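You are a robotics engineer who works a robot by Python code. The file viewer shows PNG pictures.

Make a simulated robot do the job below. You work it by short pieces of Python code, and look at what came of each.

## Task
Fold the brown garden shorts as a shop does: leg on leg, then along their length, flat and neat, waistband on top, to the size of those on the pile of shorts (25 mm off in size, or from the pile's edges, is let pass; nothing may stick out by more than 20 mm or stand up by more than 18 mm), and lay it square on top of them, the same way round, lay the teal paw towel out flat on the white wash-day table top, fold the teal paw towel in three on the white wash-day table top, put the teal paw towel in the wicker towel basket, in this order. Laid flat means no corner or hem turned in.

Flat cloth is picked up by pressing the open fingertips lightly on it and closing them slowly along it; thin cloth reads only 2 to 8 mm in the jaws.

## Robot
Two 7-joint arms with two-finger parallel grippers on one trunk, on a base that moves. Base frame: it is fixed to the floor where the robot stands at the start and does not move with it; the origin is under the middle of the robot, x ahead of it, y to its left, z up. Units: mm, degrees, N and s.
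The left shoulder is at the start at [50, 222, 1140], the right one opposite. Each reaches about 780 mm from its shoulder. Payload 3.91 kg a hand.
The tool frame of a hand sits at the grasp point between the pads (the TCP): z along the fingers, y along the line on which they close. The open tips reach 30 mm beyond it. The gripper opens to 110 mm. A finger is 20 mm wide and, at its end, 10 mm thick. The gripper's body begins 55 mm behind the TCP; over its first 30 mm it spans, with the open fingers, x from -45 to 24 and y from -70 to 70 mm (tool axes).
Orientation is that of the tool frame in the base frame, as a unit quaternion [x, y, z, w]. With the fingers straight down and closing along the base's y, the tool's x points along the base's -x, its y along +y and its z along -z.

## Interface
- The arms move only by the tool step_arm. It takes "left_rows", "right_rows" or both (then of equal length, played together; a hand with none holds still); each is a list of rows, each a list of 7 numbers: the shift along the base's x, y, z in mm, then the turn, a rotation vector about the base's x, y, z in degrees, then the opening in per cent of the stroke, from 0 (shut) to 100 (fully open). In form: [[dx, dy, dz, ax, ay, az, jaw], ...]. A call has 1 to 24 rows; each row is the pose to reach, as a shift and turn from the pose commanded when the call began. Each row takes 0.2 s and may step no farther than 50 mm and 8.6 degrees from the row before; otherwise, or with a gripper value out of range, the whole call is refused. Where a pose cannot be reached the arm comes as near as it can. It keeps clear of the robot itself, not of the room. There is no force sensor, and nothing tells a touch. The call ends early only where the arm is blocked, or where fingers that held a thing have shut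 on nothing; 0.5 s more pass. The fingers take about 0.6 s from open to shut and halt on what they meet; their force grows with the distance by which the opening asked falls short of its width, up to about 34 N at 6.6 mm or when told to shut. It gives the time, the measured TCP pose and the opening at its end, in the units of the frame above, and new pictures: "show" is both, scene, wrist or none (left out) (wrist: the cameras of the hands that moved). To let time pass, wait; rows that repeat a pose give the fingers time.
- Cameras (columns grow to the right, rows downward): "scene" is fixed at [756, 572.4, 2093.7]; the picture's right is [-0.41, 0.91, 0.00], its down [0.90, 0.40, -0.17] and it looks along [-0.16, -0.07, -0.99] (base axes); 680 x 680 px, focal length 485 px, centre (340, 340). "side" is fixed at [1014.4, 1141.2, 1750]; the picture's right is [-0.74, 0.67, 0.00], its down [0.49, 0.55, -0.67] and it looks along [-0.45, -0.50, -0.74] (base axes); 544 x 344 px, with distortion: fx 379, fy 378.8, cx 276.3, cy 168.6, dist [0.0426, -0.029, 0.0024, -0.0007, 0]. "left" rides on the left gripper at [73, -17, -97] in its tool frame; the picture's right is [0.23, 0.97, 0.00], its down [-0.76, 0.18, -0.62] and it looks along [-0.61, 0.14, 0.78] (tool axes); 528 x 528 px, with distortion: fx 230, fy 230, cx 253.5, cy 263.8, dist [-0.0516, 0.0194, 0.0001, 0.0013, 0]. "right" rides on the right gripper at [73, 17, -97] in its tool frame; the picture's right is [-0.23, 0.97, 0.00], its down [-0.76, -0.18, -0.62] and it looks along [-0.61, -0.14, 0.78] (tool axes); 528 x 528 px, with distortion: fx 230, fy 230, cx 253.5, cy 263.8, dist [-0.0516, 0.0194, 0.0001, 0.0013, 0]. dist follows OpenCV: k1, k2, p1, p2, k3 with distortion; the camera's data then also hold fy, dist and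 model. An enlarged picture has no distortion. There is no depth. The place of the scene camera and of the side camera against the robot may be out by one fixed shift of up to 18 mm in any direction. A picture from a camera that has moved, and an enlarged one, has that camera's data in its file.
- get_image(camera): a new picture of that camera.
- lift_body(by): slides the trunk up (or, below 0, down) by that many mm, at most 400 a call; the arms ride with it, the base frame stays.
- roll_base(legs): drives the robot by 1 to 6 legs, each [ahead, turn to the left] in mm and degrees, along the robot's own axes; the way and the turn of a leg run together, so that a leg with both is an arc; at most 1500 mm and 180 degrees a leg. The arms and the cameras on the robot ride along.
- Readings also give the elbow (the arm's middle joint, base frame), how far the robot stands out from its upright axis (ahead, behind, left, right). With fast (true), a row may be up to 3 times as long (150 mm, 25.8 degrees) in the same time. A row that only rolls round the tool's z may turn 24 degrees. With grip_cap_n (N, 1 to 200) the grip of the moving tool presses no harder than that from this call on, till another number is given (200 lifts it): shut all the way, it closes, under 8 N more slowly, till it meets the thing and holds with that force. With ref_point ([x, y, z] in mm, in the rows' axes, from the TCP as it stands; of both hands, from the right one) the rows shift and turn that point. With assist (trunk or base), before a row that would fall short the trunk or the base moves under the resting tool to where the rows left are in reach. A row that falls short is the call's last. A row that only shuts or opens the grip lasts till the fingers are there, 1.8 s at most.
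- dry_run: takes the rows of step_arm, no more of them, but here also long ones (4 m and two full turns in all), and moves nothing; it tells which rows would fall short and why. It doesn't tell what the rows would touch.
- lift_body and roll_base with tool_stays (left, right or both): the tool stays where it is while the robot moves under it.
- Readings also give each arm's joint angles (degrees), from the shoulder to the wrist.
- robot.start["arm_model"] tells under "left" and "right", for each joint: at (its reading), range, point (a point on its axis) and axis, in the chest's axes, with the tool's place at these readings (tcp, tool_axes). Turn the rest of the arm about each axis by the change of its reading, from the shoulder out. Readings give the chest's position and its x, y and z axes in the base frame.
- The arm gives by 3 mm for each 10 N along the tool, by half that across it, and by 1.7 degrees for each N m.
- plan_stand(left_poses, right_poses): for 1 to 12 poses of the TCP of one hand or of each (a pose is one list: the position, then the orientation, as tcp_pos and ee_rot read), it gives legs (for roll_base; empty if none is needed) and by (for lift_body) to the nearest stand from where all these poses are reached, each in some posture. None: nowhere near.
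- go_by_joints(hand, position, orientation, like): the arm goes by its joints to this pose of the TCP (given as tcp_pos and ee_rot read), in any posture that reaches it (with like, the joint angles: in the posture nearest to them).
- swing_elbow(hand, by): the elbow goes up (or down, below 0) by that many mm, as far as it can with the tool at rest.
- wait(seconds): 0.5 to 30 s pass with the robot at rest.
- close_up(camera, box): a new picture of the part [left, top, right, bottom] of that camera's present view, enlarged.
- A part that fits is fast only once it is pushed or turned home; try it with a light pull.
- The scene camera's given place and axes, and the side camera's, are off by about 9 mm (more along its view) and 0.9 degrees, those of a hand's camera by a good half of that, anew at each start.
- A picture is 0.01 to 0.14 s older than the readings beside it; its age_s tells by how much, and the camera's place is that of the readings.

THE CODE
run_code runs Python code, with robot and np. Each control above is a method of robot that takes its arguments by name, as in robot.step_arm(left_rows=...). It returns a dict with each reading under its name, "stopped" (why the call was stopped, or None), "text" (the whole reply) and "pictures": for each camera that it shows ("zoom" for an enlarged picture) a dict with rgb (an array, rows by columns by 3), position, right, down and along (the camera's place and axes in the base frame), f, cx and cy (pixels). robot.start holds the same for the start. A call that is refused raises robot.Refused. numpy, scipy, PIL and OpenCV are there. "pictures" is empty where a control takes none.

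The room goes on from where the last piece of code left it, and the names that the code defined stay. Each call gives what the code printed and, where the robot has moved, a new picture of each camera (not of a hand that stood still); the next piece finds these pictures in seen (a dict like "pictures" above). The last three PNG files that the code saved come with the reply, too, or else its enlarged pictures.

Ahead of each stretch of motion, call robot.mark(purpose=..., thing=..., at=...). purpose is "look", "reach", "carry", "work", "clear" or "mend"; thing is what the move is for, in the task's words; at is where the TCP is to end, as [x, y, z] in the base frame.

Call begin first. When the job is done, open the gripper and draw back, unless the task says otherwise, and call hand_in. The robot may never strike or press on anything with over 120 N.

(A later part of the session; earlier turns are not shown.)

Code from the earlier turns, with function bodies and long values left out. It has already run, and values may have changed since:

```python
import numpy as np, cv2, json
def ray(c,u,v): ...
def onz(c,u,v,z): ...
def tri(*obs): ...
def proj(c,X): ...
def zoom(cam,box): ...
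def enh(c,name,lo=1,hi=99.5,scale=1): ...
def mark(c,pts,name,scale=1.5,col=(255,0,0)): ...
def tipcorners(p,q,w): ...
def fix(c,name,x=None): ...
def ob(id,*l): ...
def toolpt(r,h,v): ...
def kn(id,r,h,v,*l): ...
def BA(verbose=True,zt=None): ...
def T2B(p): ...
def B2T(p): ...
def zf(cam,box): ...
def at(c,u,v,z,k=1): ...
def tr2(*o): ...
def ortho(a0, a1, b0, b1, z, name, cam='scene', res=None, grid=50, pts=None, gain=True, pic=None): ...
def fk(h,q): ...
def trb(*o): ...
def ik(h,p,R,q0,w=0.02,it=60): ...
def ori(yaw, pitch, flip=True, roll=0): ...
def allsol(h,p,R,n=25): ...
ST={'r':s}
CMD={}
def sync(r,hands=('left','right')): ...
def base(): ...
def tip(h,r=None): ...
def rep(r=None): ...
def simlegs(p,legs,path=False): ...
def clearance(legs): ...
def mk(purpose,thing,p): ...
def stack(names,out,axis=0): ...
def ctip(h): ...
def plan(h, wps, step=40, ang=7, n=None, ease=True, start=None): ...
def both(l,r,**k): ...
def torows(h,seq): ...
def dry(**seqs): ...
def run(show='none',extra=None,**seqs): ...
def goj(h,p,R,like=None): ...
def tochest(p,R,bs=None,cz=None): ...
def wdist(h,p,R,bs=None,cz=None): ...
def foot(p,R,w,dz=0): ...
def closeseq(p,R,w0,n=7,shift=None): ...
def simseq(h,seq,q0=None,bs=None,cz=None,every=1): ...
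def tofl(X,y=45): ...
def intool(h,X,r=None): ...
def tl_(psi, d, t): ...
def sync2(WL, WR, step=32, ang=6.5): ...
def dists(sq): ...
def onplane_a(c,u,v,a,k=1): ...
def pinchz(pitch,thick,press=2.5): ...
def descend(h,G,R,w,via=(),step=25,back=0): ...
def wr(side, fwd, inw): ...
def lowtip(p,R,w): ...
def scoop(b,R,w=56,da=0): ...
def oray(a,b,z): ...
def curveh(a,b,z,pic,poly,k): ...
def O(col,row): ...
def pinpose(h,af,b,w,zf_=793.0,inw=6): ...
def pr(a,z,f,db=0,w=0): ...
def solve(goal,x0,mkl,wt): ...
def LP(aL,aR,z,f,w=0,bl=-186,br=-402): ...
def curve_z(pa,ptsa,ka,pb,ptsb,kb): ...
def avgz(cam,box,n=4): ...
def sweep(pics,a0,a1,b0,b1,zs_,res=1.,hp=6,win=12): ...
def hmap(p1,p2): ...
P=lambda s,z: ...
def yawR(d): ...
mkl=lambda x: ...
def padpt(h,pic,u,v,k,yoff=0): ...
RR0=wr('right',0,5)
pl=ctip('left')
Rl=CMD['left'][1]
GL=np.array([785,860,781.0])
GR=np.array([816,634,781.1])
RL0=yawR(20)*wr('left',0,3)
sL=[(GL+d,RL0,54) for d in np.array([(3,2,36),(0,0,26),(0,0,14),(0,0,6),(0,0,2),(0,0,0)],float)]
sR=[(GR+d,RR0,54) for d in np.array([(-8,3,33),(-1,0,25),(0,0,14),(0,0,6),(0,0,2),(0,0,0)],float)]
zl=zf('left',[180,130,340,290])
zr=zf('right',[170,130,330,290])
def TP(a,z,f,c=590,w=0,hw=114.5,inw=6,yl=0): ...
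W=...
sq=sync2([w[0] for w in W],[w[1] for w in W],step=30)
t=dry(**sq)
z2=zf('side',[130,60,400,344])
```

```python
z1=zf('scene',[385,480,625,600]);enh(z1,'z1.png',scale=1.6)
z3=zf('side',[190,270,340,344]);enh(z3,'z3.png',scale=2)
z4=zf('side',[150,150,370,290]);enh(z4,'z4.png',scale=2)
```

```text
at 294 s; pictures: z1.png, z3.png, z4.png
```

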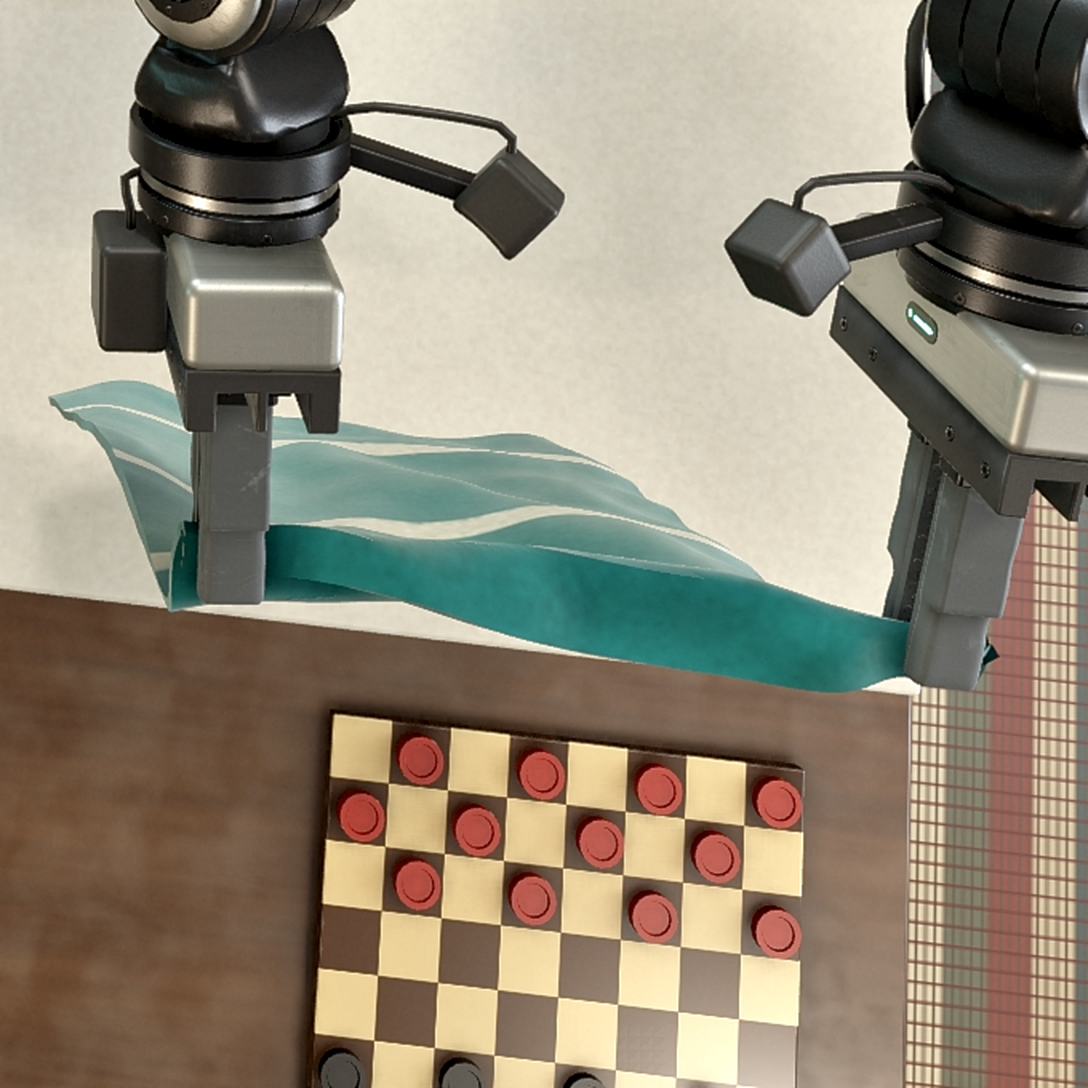

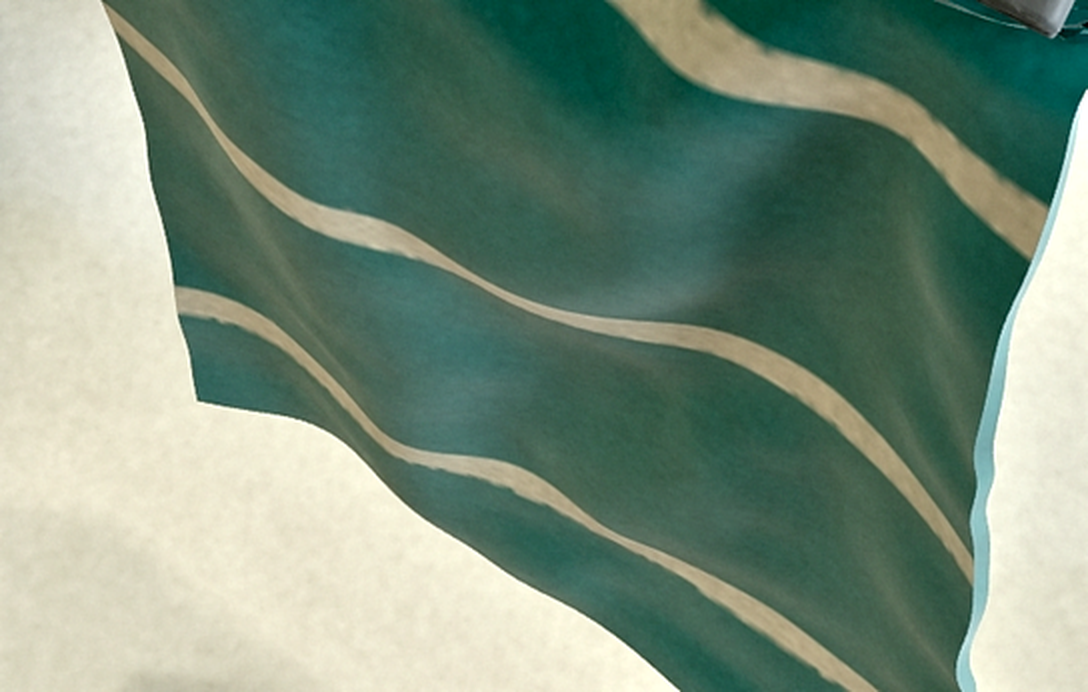

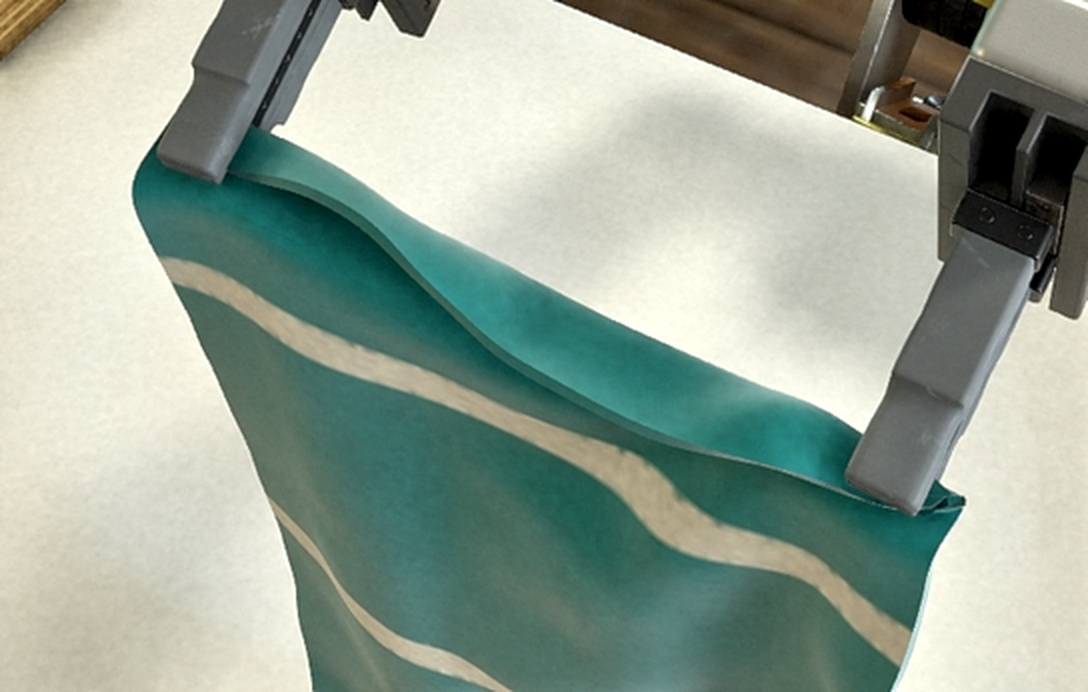

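```python
print(tr2((z1,50,400,1.6),(z3,198,401,2)),tr2((z1,113,452,1.6),(z3,112,15,2)),tr2((z1,74,414,1.6),(z3,178,300,2)))
W=[TP(1125,1265,74,575,yl=6),TP(1115,1225,72,575,yl=6),TP(1040,1150,64,575,yl=6),TP(920,1020,52,575,yl=6),TP(800,900,42,575,yl=6),TP(740,830,36,575,yl=6),TP(700,803,33,575,yl=6),TP(660,798,30,575,yl=6)]
sq=sync2([w[0] for w in W],[w[1] for w in W],step=30)
t=dry(**sq)
for h in sq: print(simseq(h,sq[h],every=4));print([wdist(h,p,R) for p,R,w in sq[h]][::3])
```

```text
(array([1076.6,  455.4,  871.8]), [2.6, 2.6]) (array([1063.7,  454.9, 1093.3]), [0.7, 0.7]) (array([1072.7,  457.9,  941.8]), [0.7, 0.7])
dry: left hand would fall short: row 21, 22, 23, 24 (row 21: joint 4 at its end (1 is at the shoulder); short by 19.0 mm and 1.0 degrees; the last pose is in reach with the trunk moved by 50.0 mm; with assist the robot looks for a place from which the rows are in reach)
right hand would fall short: row 22, 23, 24 (row 22: joint 4 at its end (1 is at the shoulder); short by 17.0 mm and 1.0 degrees; the last pose is in reach with the trunk moved by 50.0 mm; with assist the robot looks for a place from which the rows are in reach)
[[ 126.   24. -100.   70. -118.   61.  -29.    0.  279.  325.  162.]
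 [ 119.   26. -104.   77. -128.   57.  -18.    0.  294.  336.  128.]
 [ 119.   35. -105.  101. -128.   68.   -6.    0.  276.  377.  118.]
 [ 115.   40. -108.  119. -129.   74.    6.    0.  271.  397.   98.]
 [ 109.   41. -111.  134. -134.   80.   19.    0.  278.  401.   71.]
 [  98.   36. -118.  141. -142.   86.   32.    7.  300.  382.   27.]
 [  85.   26. -126.  141. -150.   92.   46.   21.  323.  336.  -38.]
 [  83.   17. -128.  141. -145.   95.   55.   35.  336.  293.  -47.]]
[503, 499, 442, 384, 331, 283, 242, 222, 210]
[[ 111.   18.  -74.   62. -124.   60.  -49.    0.  318. -294.  109.]
 [ 102.   21.  -78.   69. -132.   55.  -41.    0.  327. -313.   65.]
 [  98.   33.  -79.   96. -133.   67.  -28.    0.  308. -367.   40.]
 [  92.   40.  -82.  115. -134.   74.  -18.    0.  290. -399.   12.]
 [  85.   45.  -87.  130. -139.   79.   -8.    0.  274. -418.  -18.]
 [  75.   47.  -94.  140. -149.   83.    1.    0.  260. -426.  -58.]
 [  63.   44. -103.  141. -159.   85.    8.   18.  250. -415. -108.]
 [  59.   40. -104.  141. -158.   91.   10.   37.  254. -399. -127.]]
[523, 520, 463, 403, 350, 299, 255, 232, 214]
at 294 s; pictures: scene, side
```

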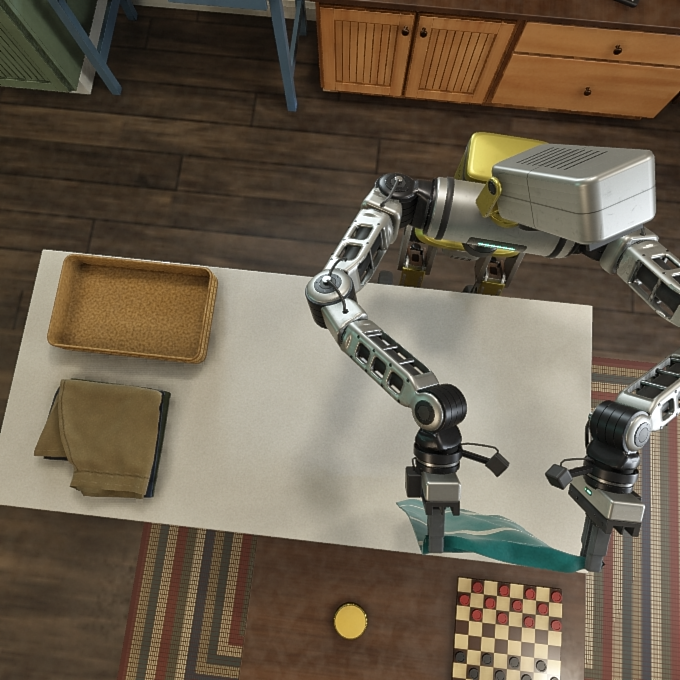

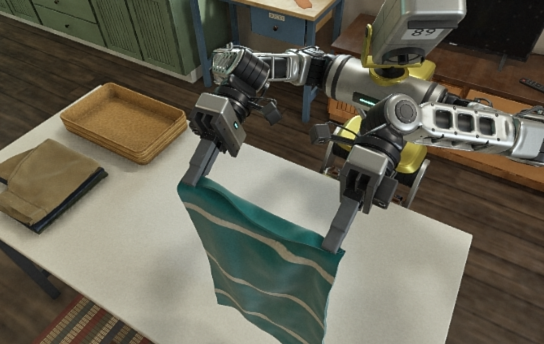

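```python
W=[TP(1125,1280,75,580,yl=6),TP(1140,1232,76,580,yl=6),TP(1115,1192,72,580,yl=6),TP(1000,1078,58,579,yl=6),TP(880,953,43,577,yl=6),TP(780,857,30,575,yl=6),TP(737,814,23,574,yl=6),TP(714,798,20,574,yl=6)]
sq=sync2([w[0] for w in W],[w[1] for w in W],step=26)
t=dry(**sq)
for h in sq: print(simseq(h,sq[h],every=6))
assert 'every row' in t
mk('work','lay the teal paw towel out flat',[595,695,826])
run(**sq)
r=robot.roll_base(legs=[[-106,0]]);sync(r);rep()
_=ortho(520,1200,380,780,783,'t.png',res=0.68)
z2=zf('side',[210,170,450,344]);enh(z2,'z2.png',scale=2)
```

```text
dry: every row is in reach
[[ 127.   25. -100.   71. -117.   61.  -29.    0.  276.  328.  163.]
 [ 116.   27. -104.   77. -133.   55.  -16.    0.  298.  339.  116.]
 [ 116.   37. -107.  104. -130.   67.   -4.    0.  278.  384.  103.]
 [ 111.   41. -110.  123. -129.   74.    9.    0.  274.  402.   78.]
 [ 101.   41. -114.  136. -131.   77.   22.    0.  285.  402.   38.]
 [  88.   38. -120.  140. -137.   76.   31.    0.  294.  393.  -18.]
 [  88.   38. -120.  140. -137.   76.   31.    0.  294.  393.  -18.]]
[[ 111.   18.  -74.   63. -124.   61.  -48.    0.  317. -296.  111.]
 [ 100.   21.  -78.   68. -136.   52.  -39.    0.  331. -308.   53.]
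 [  95.   33.  -81.   98. -134.   67.  -26.    0.  308. -370.   25.]
 [  88.   41.  -85.  118. -133.   75.  -15.    0.  288. -403.   -6.]
 [  79.   45.  -91.  132. -134.   79.   -5.    0.  269. -420.  -42.]
 [  69.   47.  -98.  137. -137.   79.    0.    0.  253. -425.  -82.]
 [  69.   47.  -98.  137. -137.   79.    0.    0.  253. -425.  -82.]]
t 301.6 stopped: None base [393.1 592.9  -4.1] chest z 1118.9
  left tip [714.1 688.  798.3] cmd [714.  688.5 798. ] w 5.4 q [  89.   38. -120.  140. -136.   76.   31.] elb [ 714.  962. 1104.]
  right tip [714.  459.5 798.2] cmd [714.  459.5 798. ] w 4.6 q [  68.   47.  -98.  137. -137.   79.    0.] elb [ 616.  151. 1036.]
t 303.1 stopped: None base [286.8 600.2  -3.6] chest z 1118.8
  left tip [608.3 695.9 798.2] cmd [608.3 695.9 798.2] w 5.4 q [  89.   38. -120.  140. -136.   76.   31.] elb [ 607.  971. 1104.]
  right tip [608.6 467.1 798.1] cmd [608.6 467.1 798.1] w 4.6 q [  68.   47.  -98.  137. -137.   79.    0.] elb [ 511.  158. 1036.]
t.png a=1200-0.680*row, b=780-0.680*col
at 303 s; pictures: scene, right, left, side, t.png, z2.png
```

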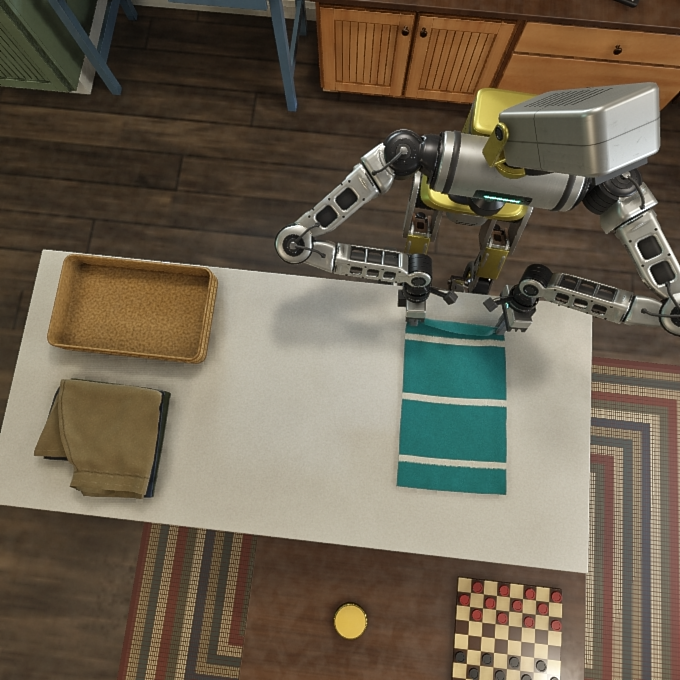

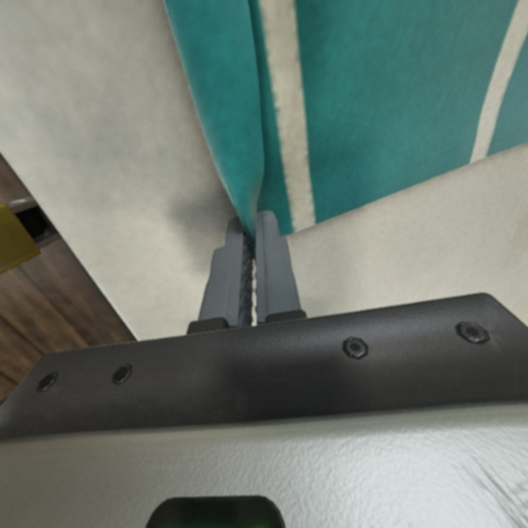

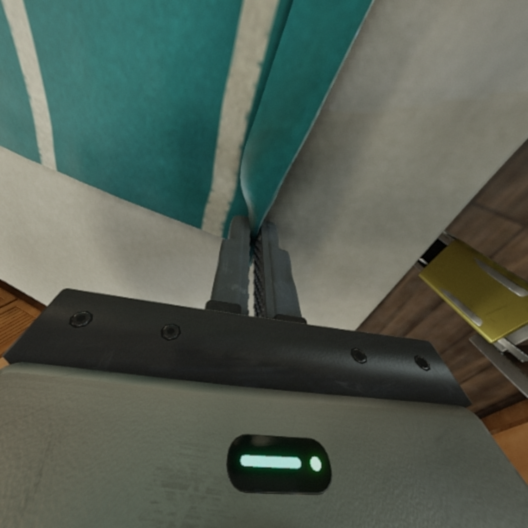

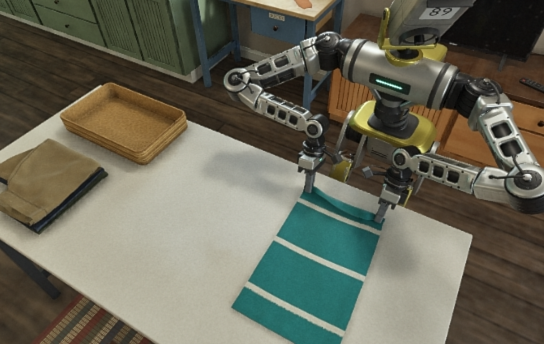

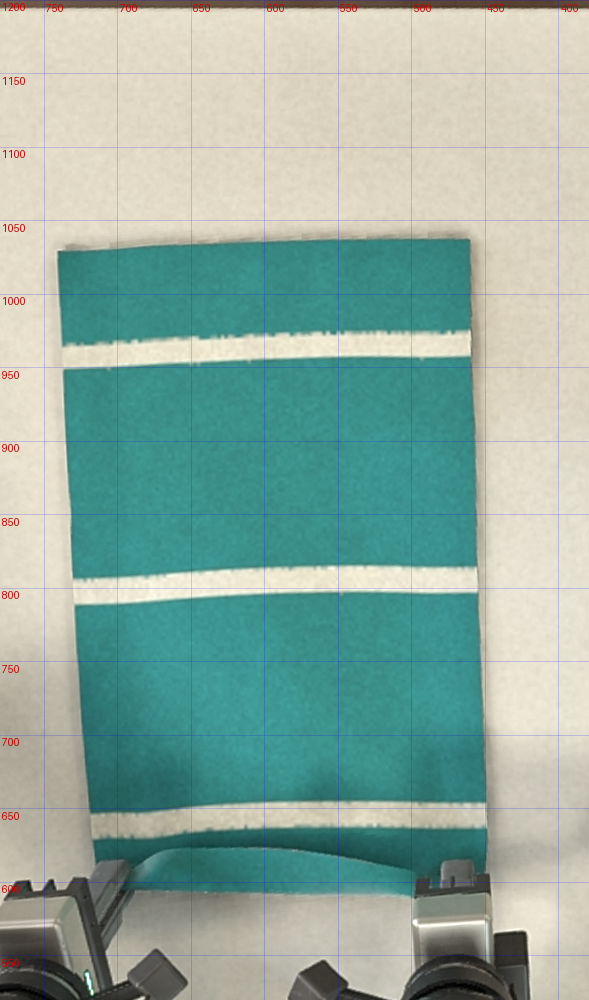

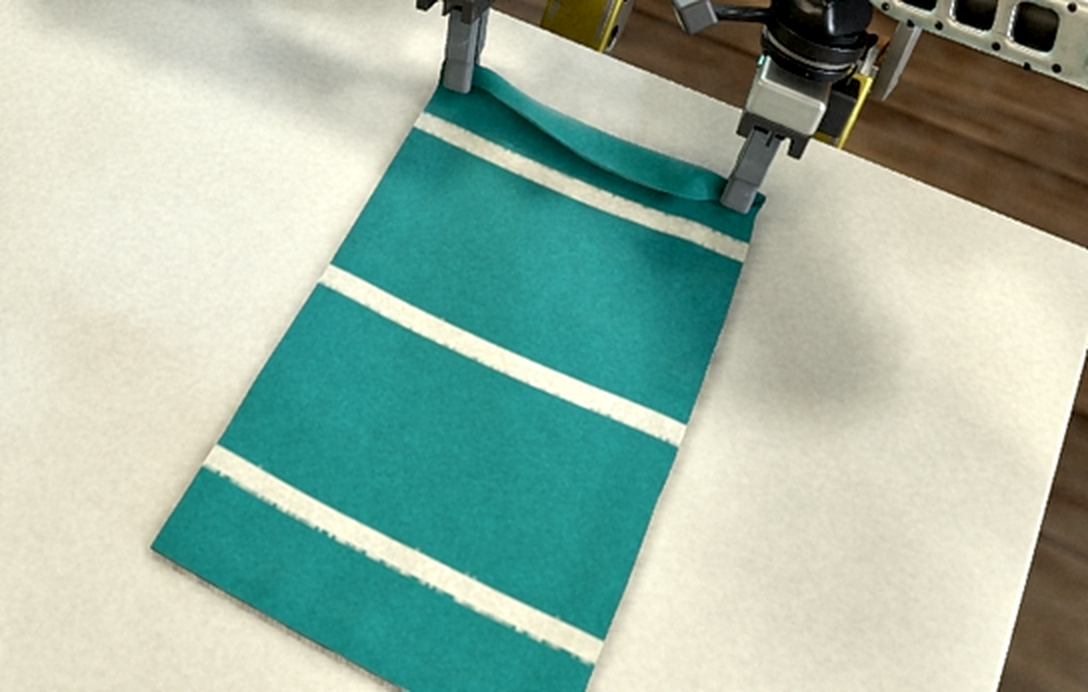

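```python
def NP(a,z,f,w,hw=114.5,c=581.5): return (np.array([a,c+hw,z],float),yawR(4)*wr('left',f,6),w),(np.array([a,c-hw,z],float),wr('right',f,6),w)
S=[NP(607,796,18,0,116),NP(605,794,15,16,117),NP(599,793,11,28,117),NP(588,791,6,34,117),NP(574,790,2,38,117),NP(560,790,0,40,117),NP(554,800,0,44,117),NP(560,822,0,50,117),NP(572,842,0,54,117),NP(578,850,0,54,117)]
sq=dict(left=[s[0] for s in S],right=[s[1] for s in S])
t=dry(**sq);assert 'every row' in t
mk('clear','teal paw towel',[578,698,880])
run(**sq)
_=ortho(520,1080,380,780,783,'t.png',res=0.56)
z2=zf('side',[210,170,450,344]);enh(z2,'z2.png',scale=2)
```

```text
dry: every row is in reach
t 305.5 stopped: None base [286.3 600.2  -3.6] chest z 1118.1
  left tip [577.3 698.2 850. ] cmd [578.  698.5 850. ] w 54.3 q [  99.   45. -112.  138.  -98.   69.   11.] elb [ 586.  999. 1147.]
  right tip [577.5 464.9 850. ] cmd [578.  464.5 850. ] w 54.3 q [  76.   47.  -87.  133. -101.   85.   -7.] elb [ 521.  158. 1067.]
t.png a=1080-0.560*row, b=780-0.560*col
at 305 s; pictures: scene, right, left, side, t.png, z2.png
```

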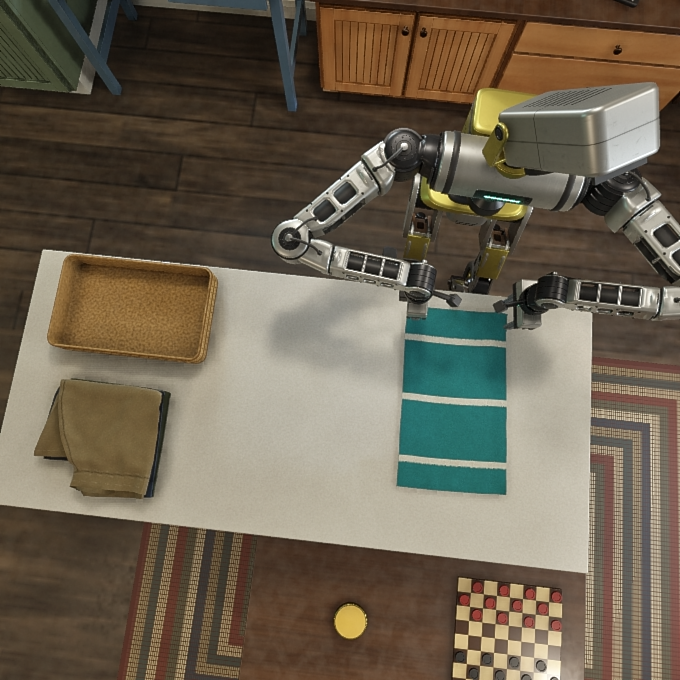

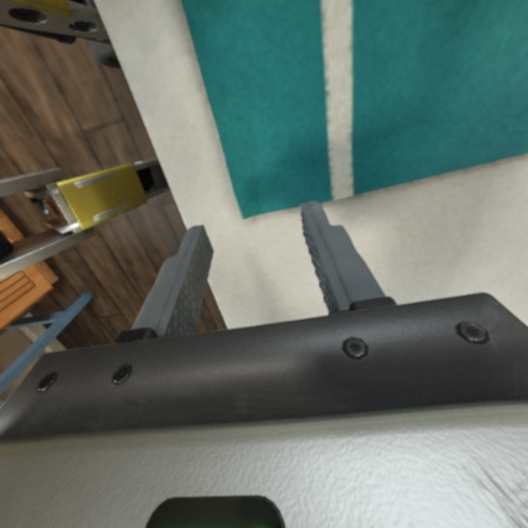

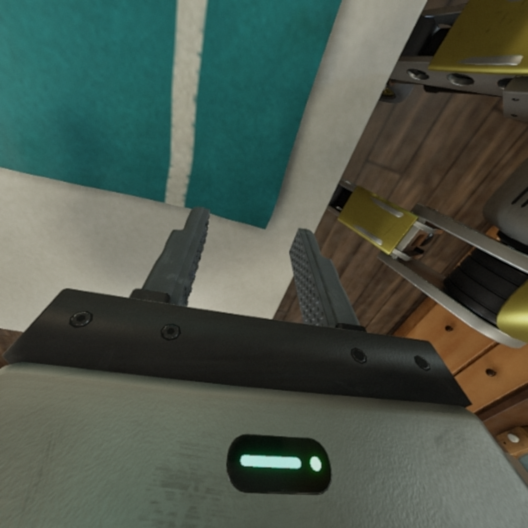

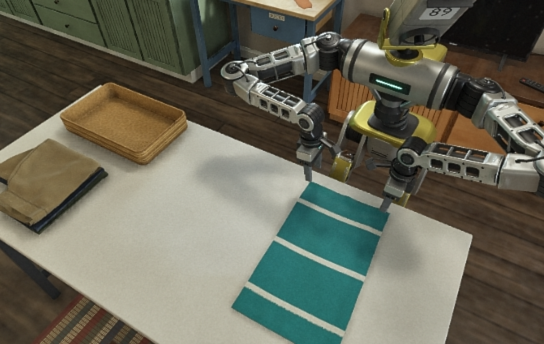

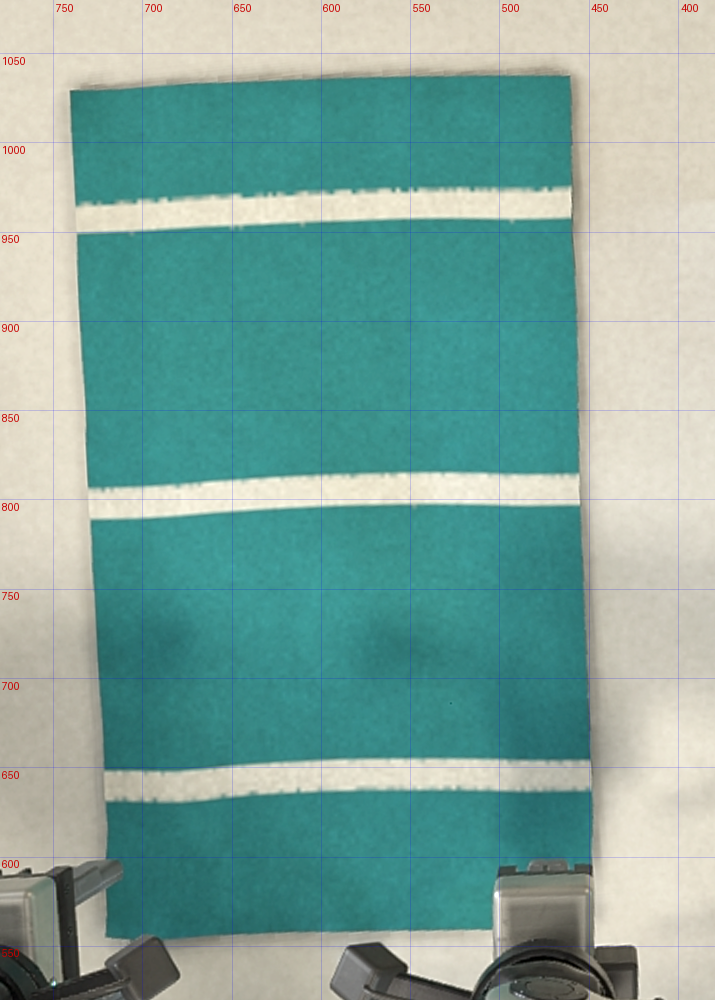

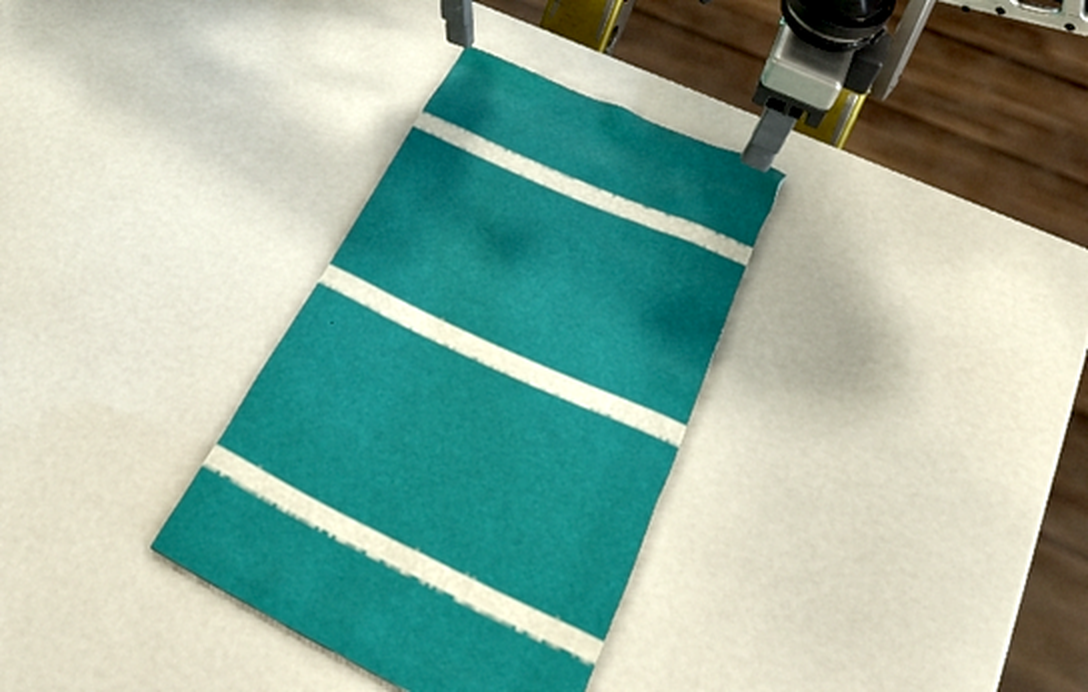

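```python
r=robot.wait(seconds=2);ST['r']=r
z2=zf('side',[295,170,400,240]);enh(z2,'z2.png',scale=2)
z1=zf('scene',[395,285,520,360]);enh(z1,'z1.png',scale=1.6)
zl=zf('left',[100,0,400,300]);zr=zf('right',[130,0,430,300])
enh(zl,'zl.png',scale=1.3);enh(zr,'zr.png',scale=1.3);stack(['zl.png','zr.png'],'z.png',1)
```

```text
at 307 s; pictures: scene, side, z2.png, z1.png, z.png
```

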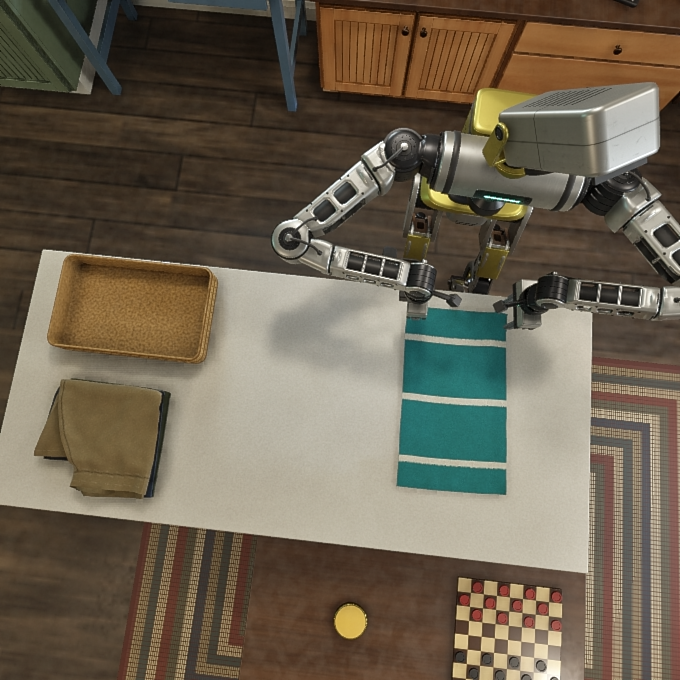

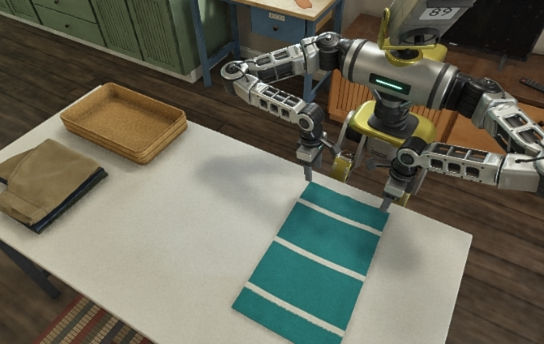

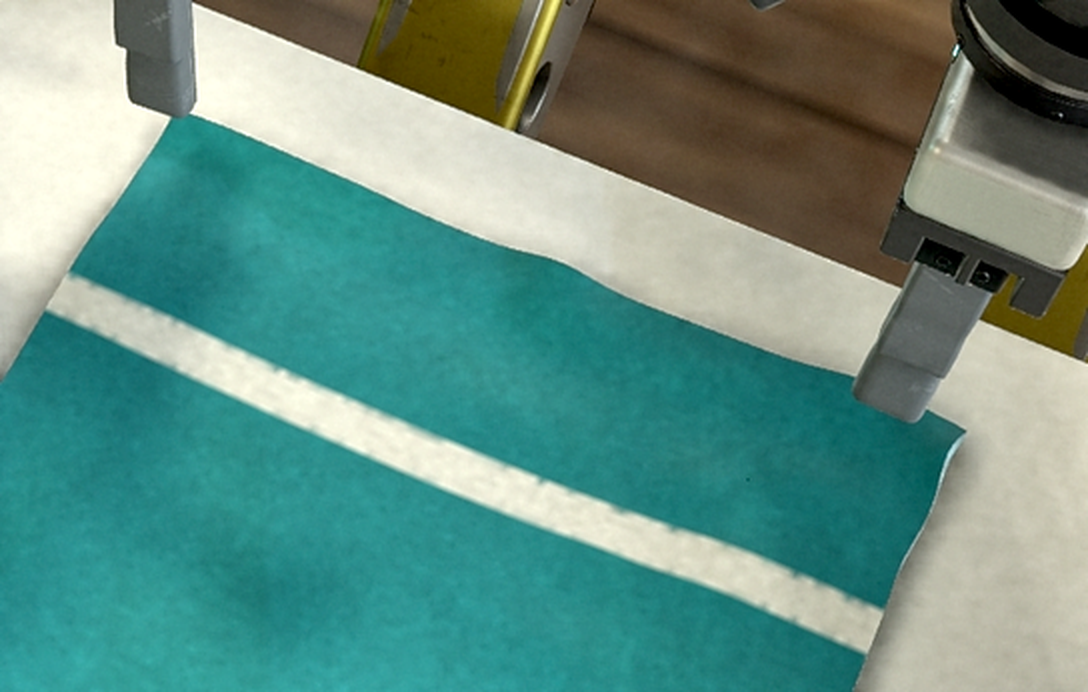

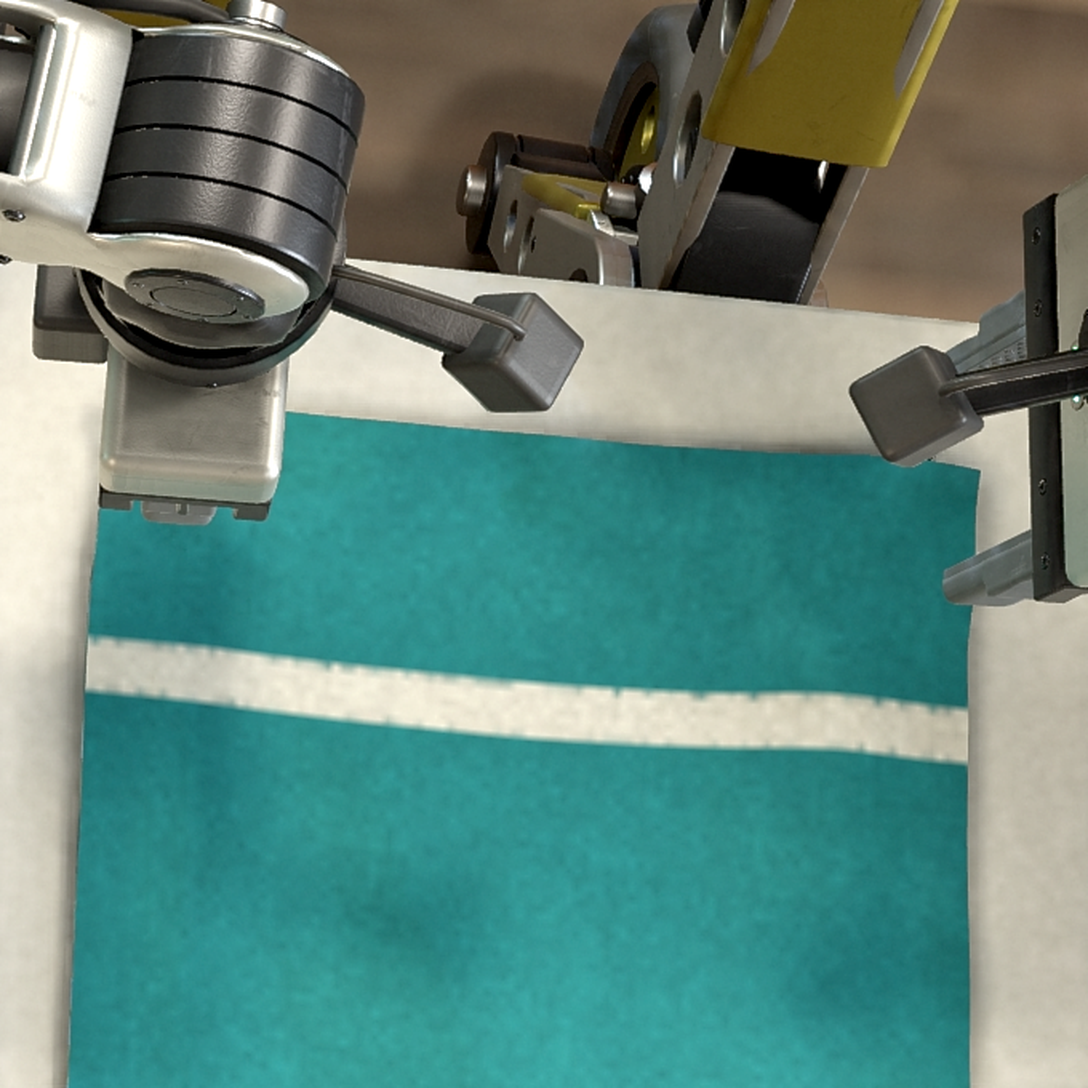

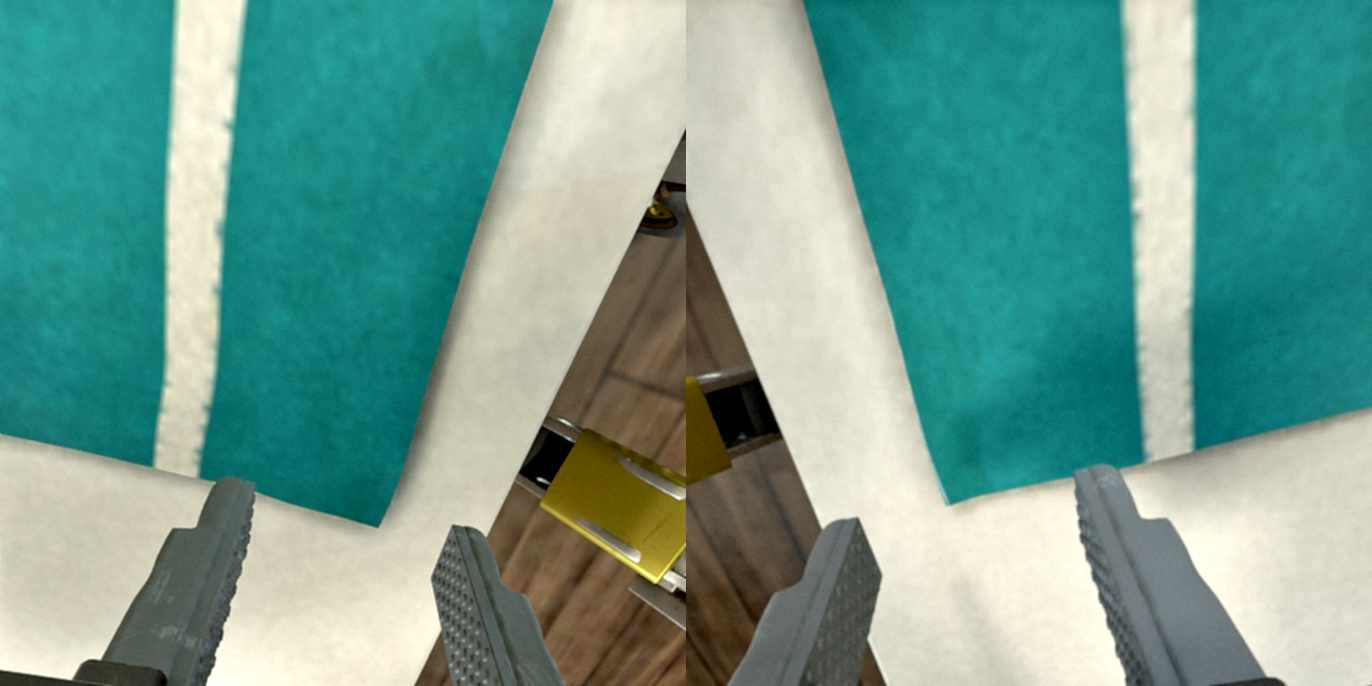

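```python
print('near-left',tr2((z1,978,470,1.6),(z2,965,431,2),(zl,379,526,1.3)))
print('near-right',at(zr,949-686,504,783,1.3),tr2((zr,949-686,504,1.3),(z2,178,112,2)))
curve_z2=None
def cz(pa,ptsa,ka,pb,ptsb,kb):
    B=np.array(ptsb,float)/kb;t=np.linspace(0,len(B)-1,600);Bc=np.stack([np.interp(t,range(len(B)),B[:,i]) for i in(0,1)],1)
    for u,v in ptsa:
        e,X=min([(np.linalg.norm(Bc-proj(pb,np.array([onz(pa,u/ka,v/ka,z)]))[0],axis=1).min(),tuple(B2T(onz(pa,u/ka,v/ka,z)))) for z in np.arange(775,830,.5)]);print(np.round(X),round(e,1))
cz(z1,[(300,413),(400,423),(500,432),(550,436),(600,440),(700,447),(800,452),(860,455),(935,461)],1.6,z2,[(195,113),(300,160),(400,203),(490,240),(560,261),(620,293),(700,326),(790,360),(850,376),(930,412),(965,431)],2)
```

```text
near-left (array([555.8, 720.5, 785.8]), [0.8, 0.2, 1.0])
near-right [563.  448.9 783. ] (array([564.5, 451.9, 792.6]), [0.5, 0.5])
[561. 508. 790.] 0.2
[561. 539. 789.] 0.3
[561. 570. 790.] 0.3
[561. 585. 793.] 0.1
[560. 601. 789.] 0.0
[558. 633. 786.] 0.2
[556. 664. 786.] 0.2
[556. 682. 789.] 0.2
[555. 706. 786.] 0.1
at 307 s; pictures: none, as the robot has not moved
```

```python
RL0=yawR(1.5)*wr('left',0,4);RR0=yawR(1.5)*wr('right',0,4)
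GL=np.array([575,702,781.1]);GR=np.array([582,468,781.1])
mk('reach','teal paw towel near corners',GL+[0,0,30])
D=np.array([(0,0,56),(0,0,40),(0,0,24),(0,0,12),(0,0,5),(0,0,2),(0,0,0)],float)
sq=dict(left=[(GL+d,RL0,54) for d in D],right=[(GR+d,RR0,54) for d in D])
t=dry(**sq);assert 'every row' in t
run(**sq)
run(left=closeseq(GL,RL0,54,6),right=closeseq(GR,RR0,54,6))
zl=zf('left',[150,100,370,320]);zr=zf('right',[140,100,360,320])
enh(zl,'zl.png',scale=1.3);enh(zr,'zr.png',scale=1.3);stack(['zl.png','zr.png'],'z.png',1)
_=ortho(520,1080,380,780,783,'t.png',res=0.56)
```

```text
dry: every row is in reach
t 309.1 stopped: None base [286.3 600.2  -3.5] chest z 1121.9
  left tip [574.5 702.  783. ] cmd [575.  702.  781.1] w 54.3 q [  90.   41. -119.  133. -112.   65.   12.] elb [ 599.  983. 1113.]
  right tip [581.2 468.1 783.6] cmd [582.  468.  781.1] w 54.3 q [  70.   43.  -95.  128. -113.   80.   -9.] elb [ 525.  172. 1040.]
t 316.4 stopped: None base [286.2 600.1  -3.6] chest z 1121.7
  left tip [576.  701.3 783.5] cmd [575.  702.  781.1] w 4.6 q [  90.   41. -119.  133. -112.   65.   11.] elb [ 599.  983. 1113.]
  right tip [583.  468.6 783.6] cmd [582.  468.  781.1] w 5.9 q [  70.   43.  -95.  127. -113.   80.   -9.] elb [ 526.  173. 1040.]
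t.png a=1080-0.560*row, b=780-0.560*col
at 316 s; pictures: scene, right, left, side, z.png, t.png
```

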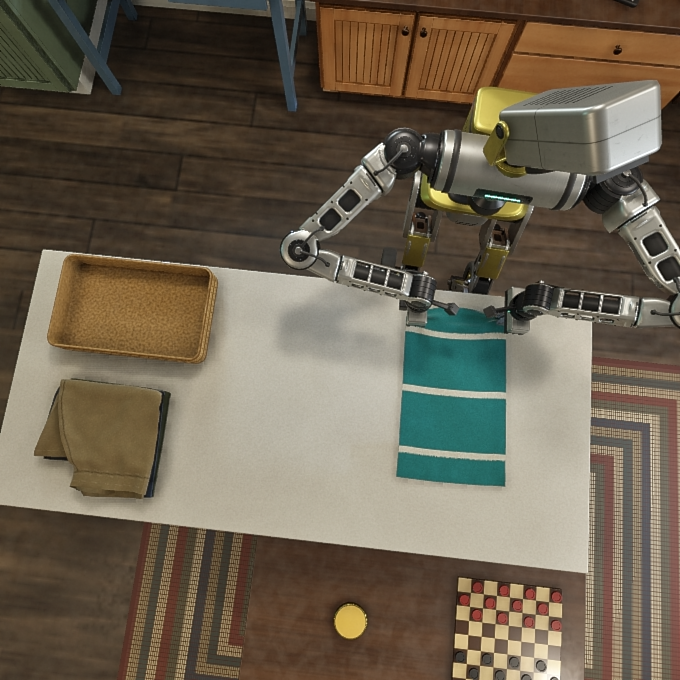

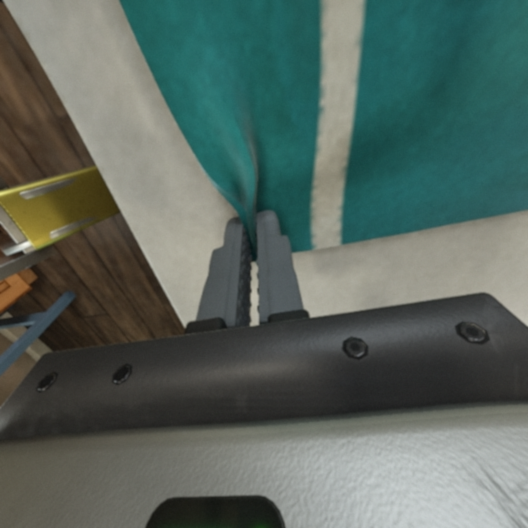

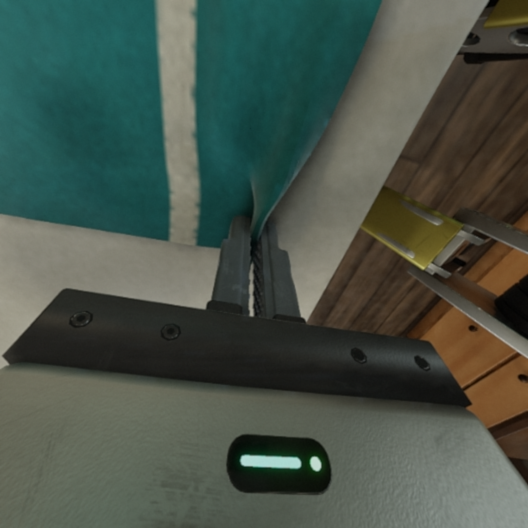

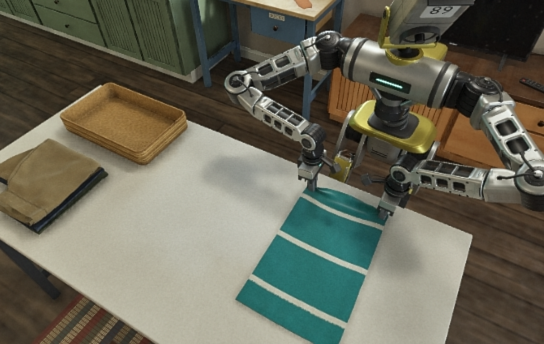

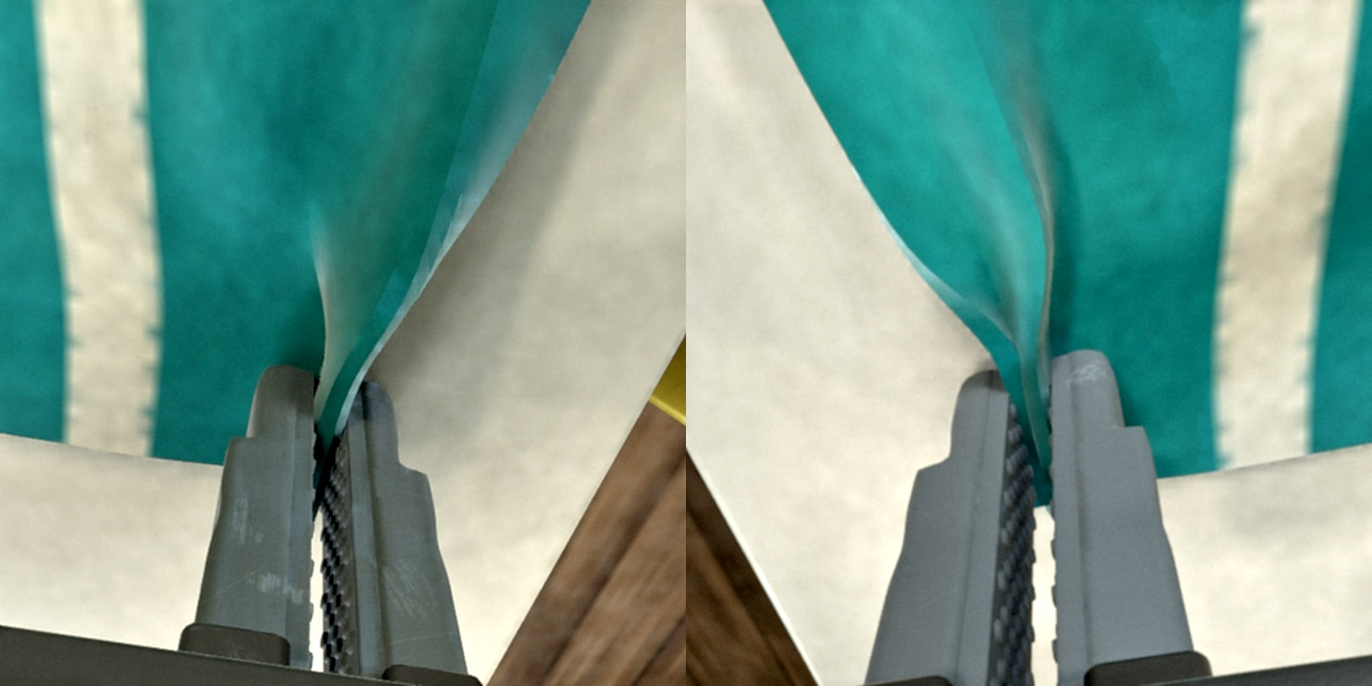

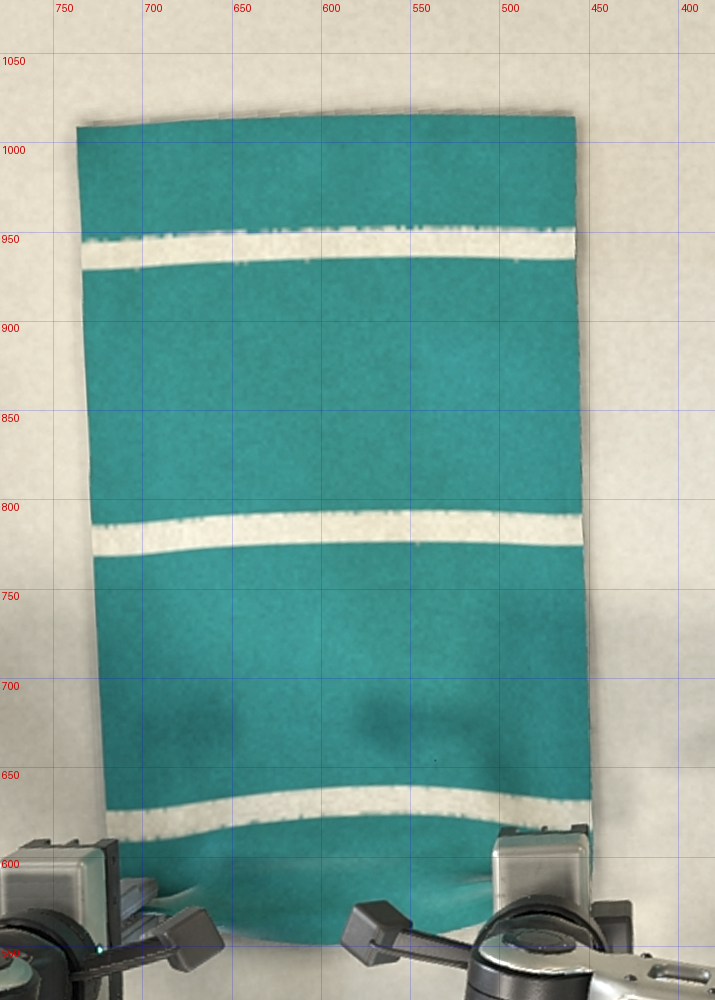

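```python
def FP(da,z,f,u,w=0): return (np.array([575+da,702+8.5*u,z],float),yawR(1.5)*wr('left',f,4),w),(np.array([582+da,468+6*u,z],float),yawR(1.5)*wr('right',f,4),w)
W=[FP(6,800,0,.03),FP(32,838,-2,.15),FP(88,866,-7,.4),FP(150,862,-12,.7),FP(195,830,-15,.92),FP(215,802,-15,1)]
sq=sync2([w[0] for w in W],[w[1] for w in W],step=20)
t=dry(**sq);assert 'every row' in t
mk('work','fold the teal paw towel in three',[798,710,831])
run(**sq)
_=ortho(600,1060,400,780,786,'t.png',res=0.46)
z2=zf('side',[220,180,420,344]);enh(z2,'z2.png',scale=2)
```

```text
dry: every row is in reach
t 320.1 stopped: None base [286.3 600.2  -3.6] chest z 1119.6
  left tip [790.2 710.8 802.2] cmd [790.  710.5 802. ] w 4.6 q [  87.   25. -107.   66.  -71.   80.  -47.] elb [ 636.  906. 1099.]
  right tip [796.3 473.9 802.1] cmd [797. 474. 802.] w 5.4 q [ 78.  12. -87.  50. -88.  93. -57.] elb [ 608.  315. 1056.]
t.png a=1060-0.460*row, b=780-0.460*col
at 320 s; pictures: scene, right, left, side, t.png, z2.png
```

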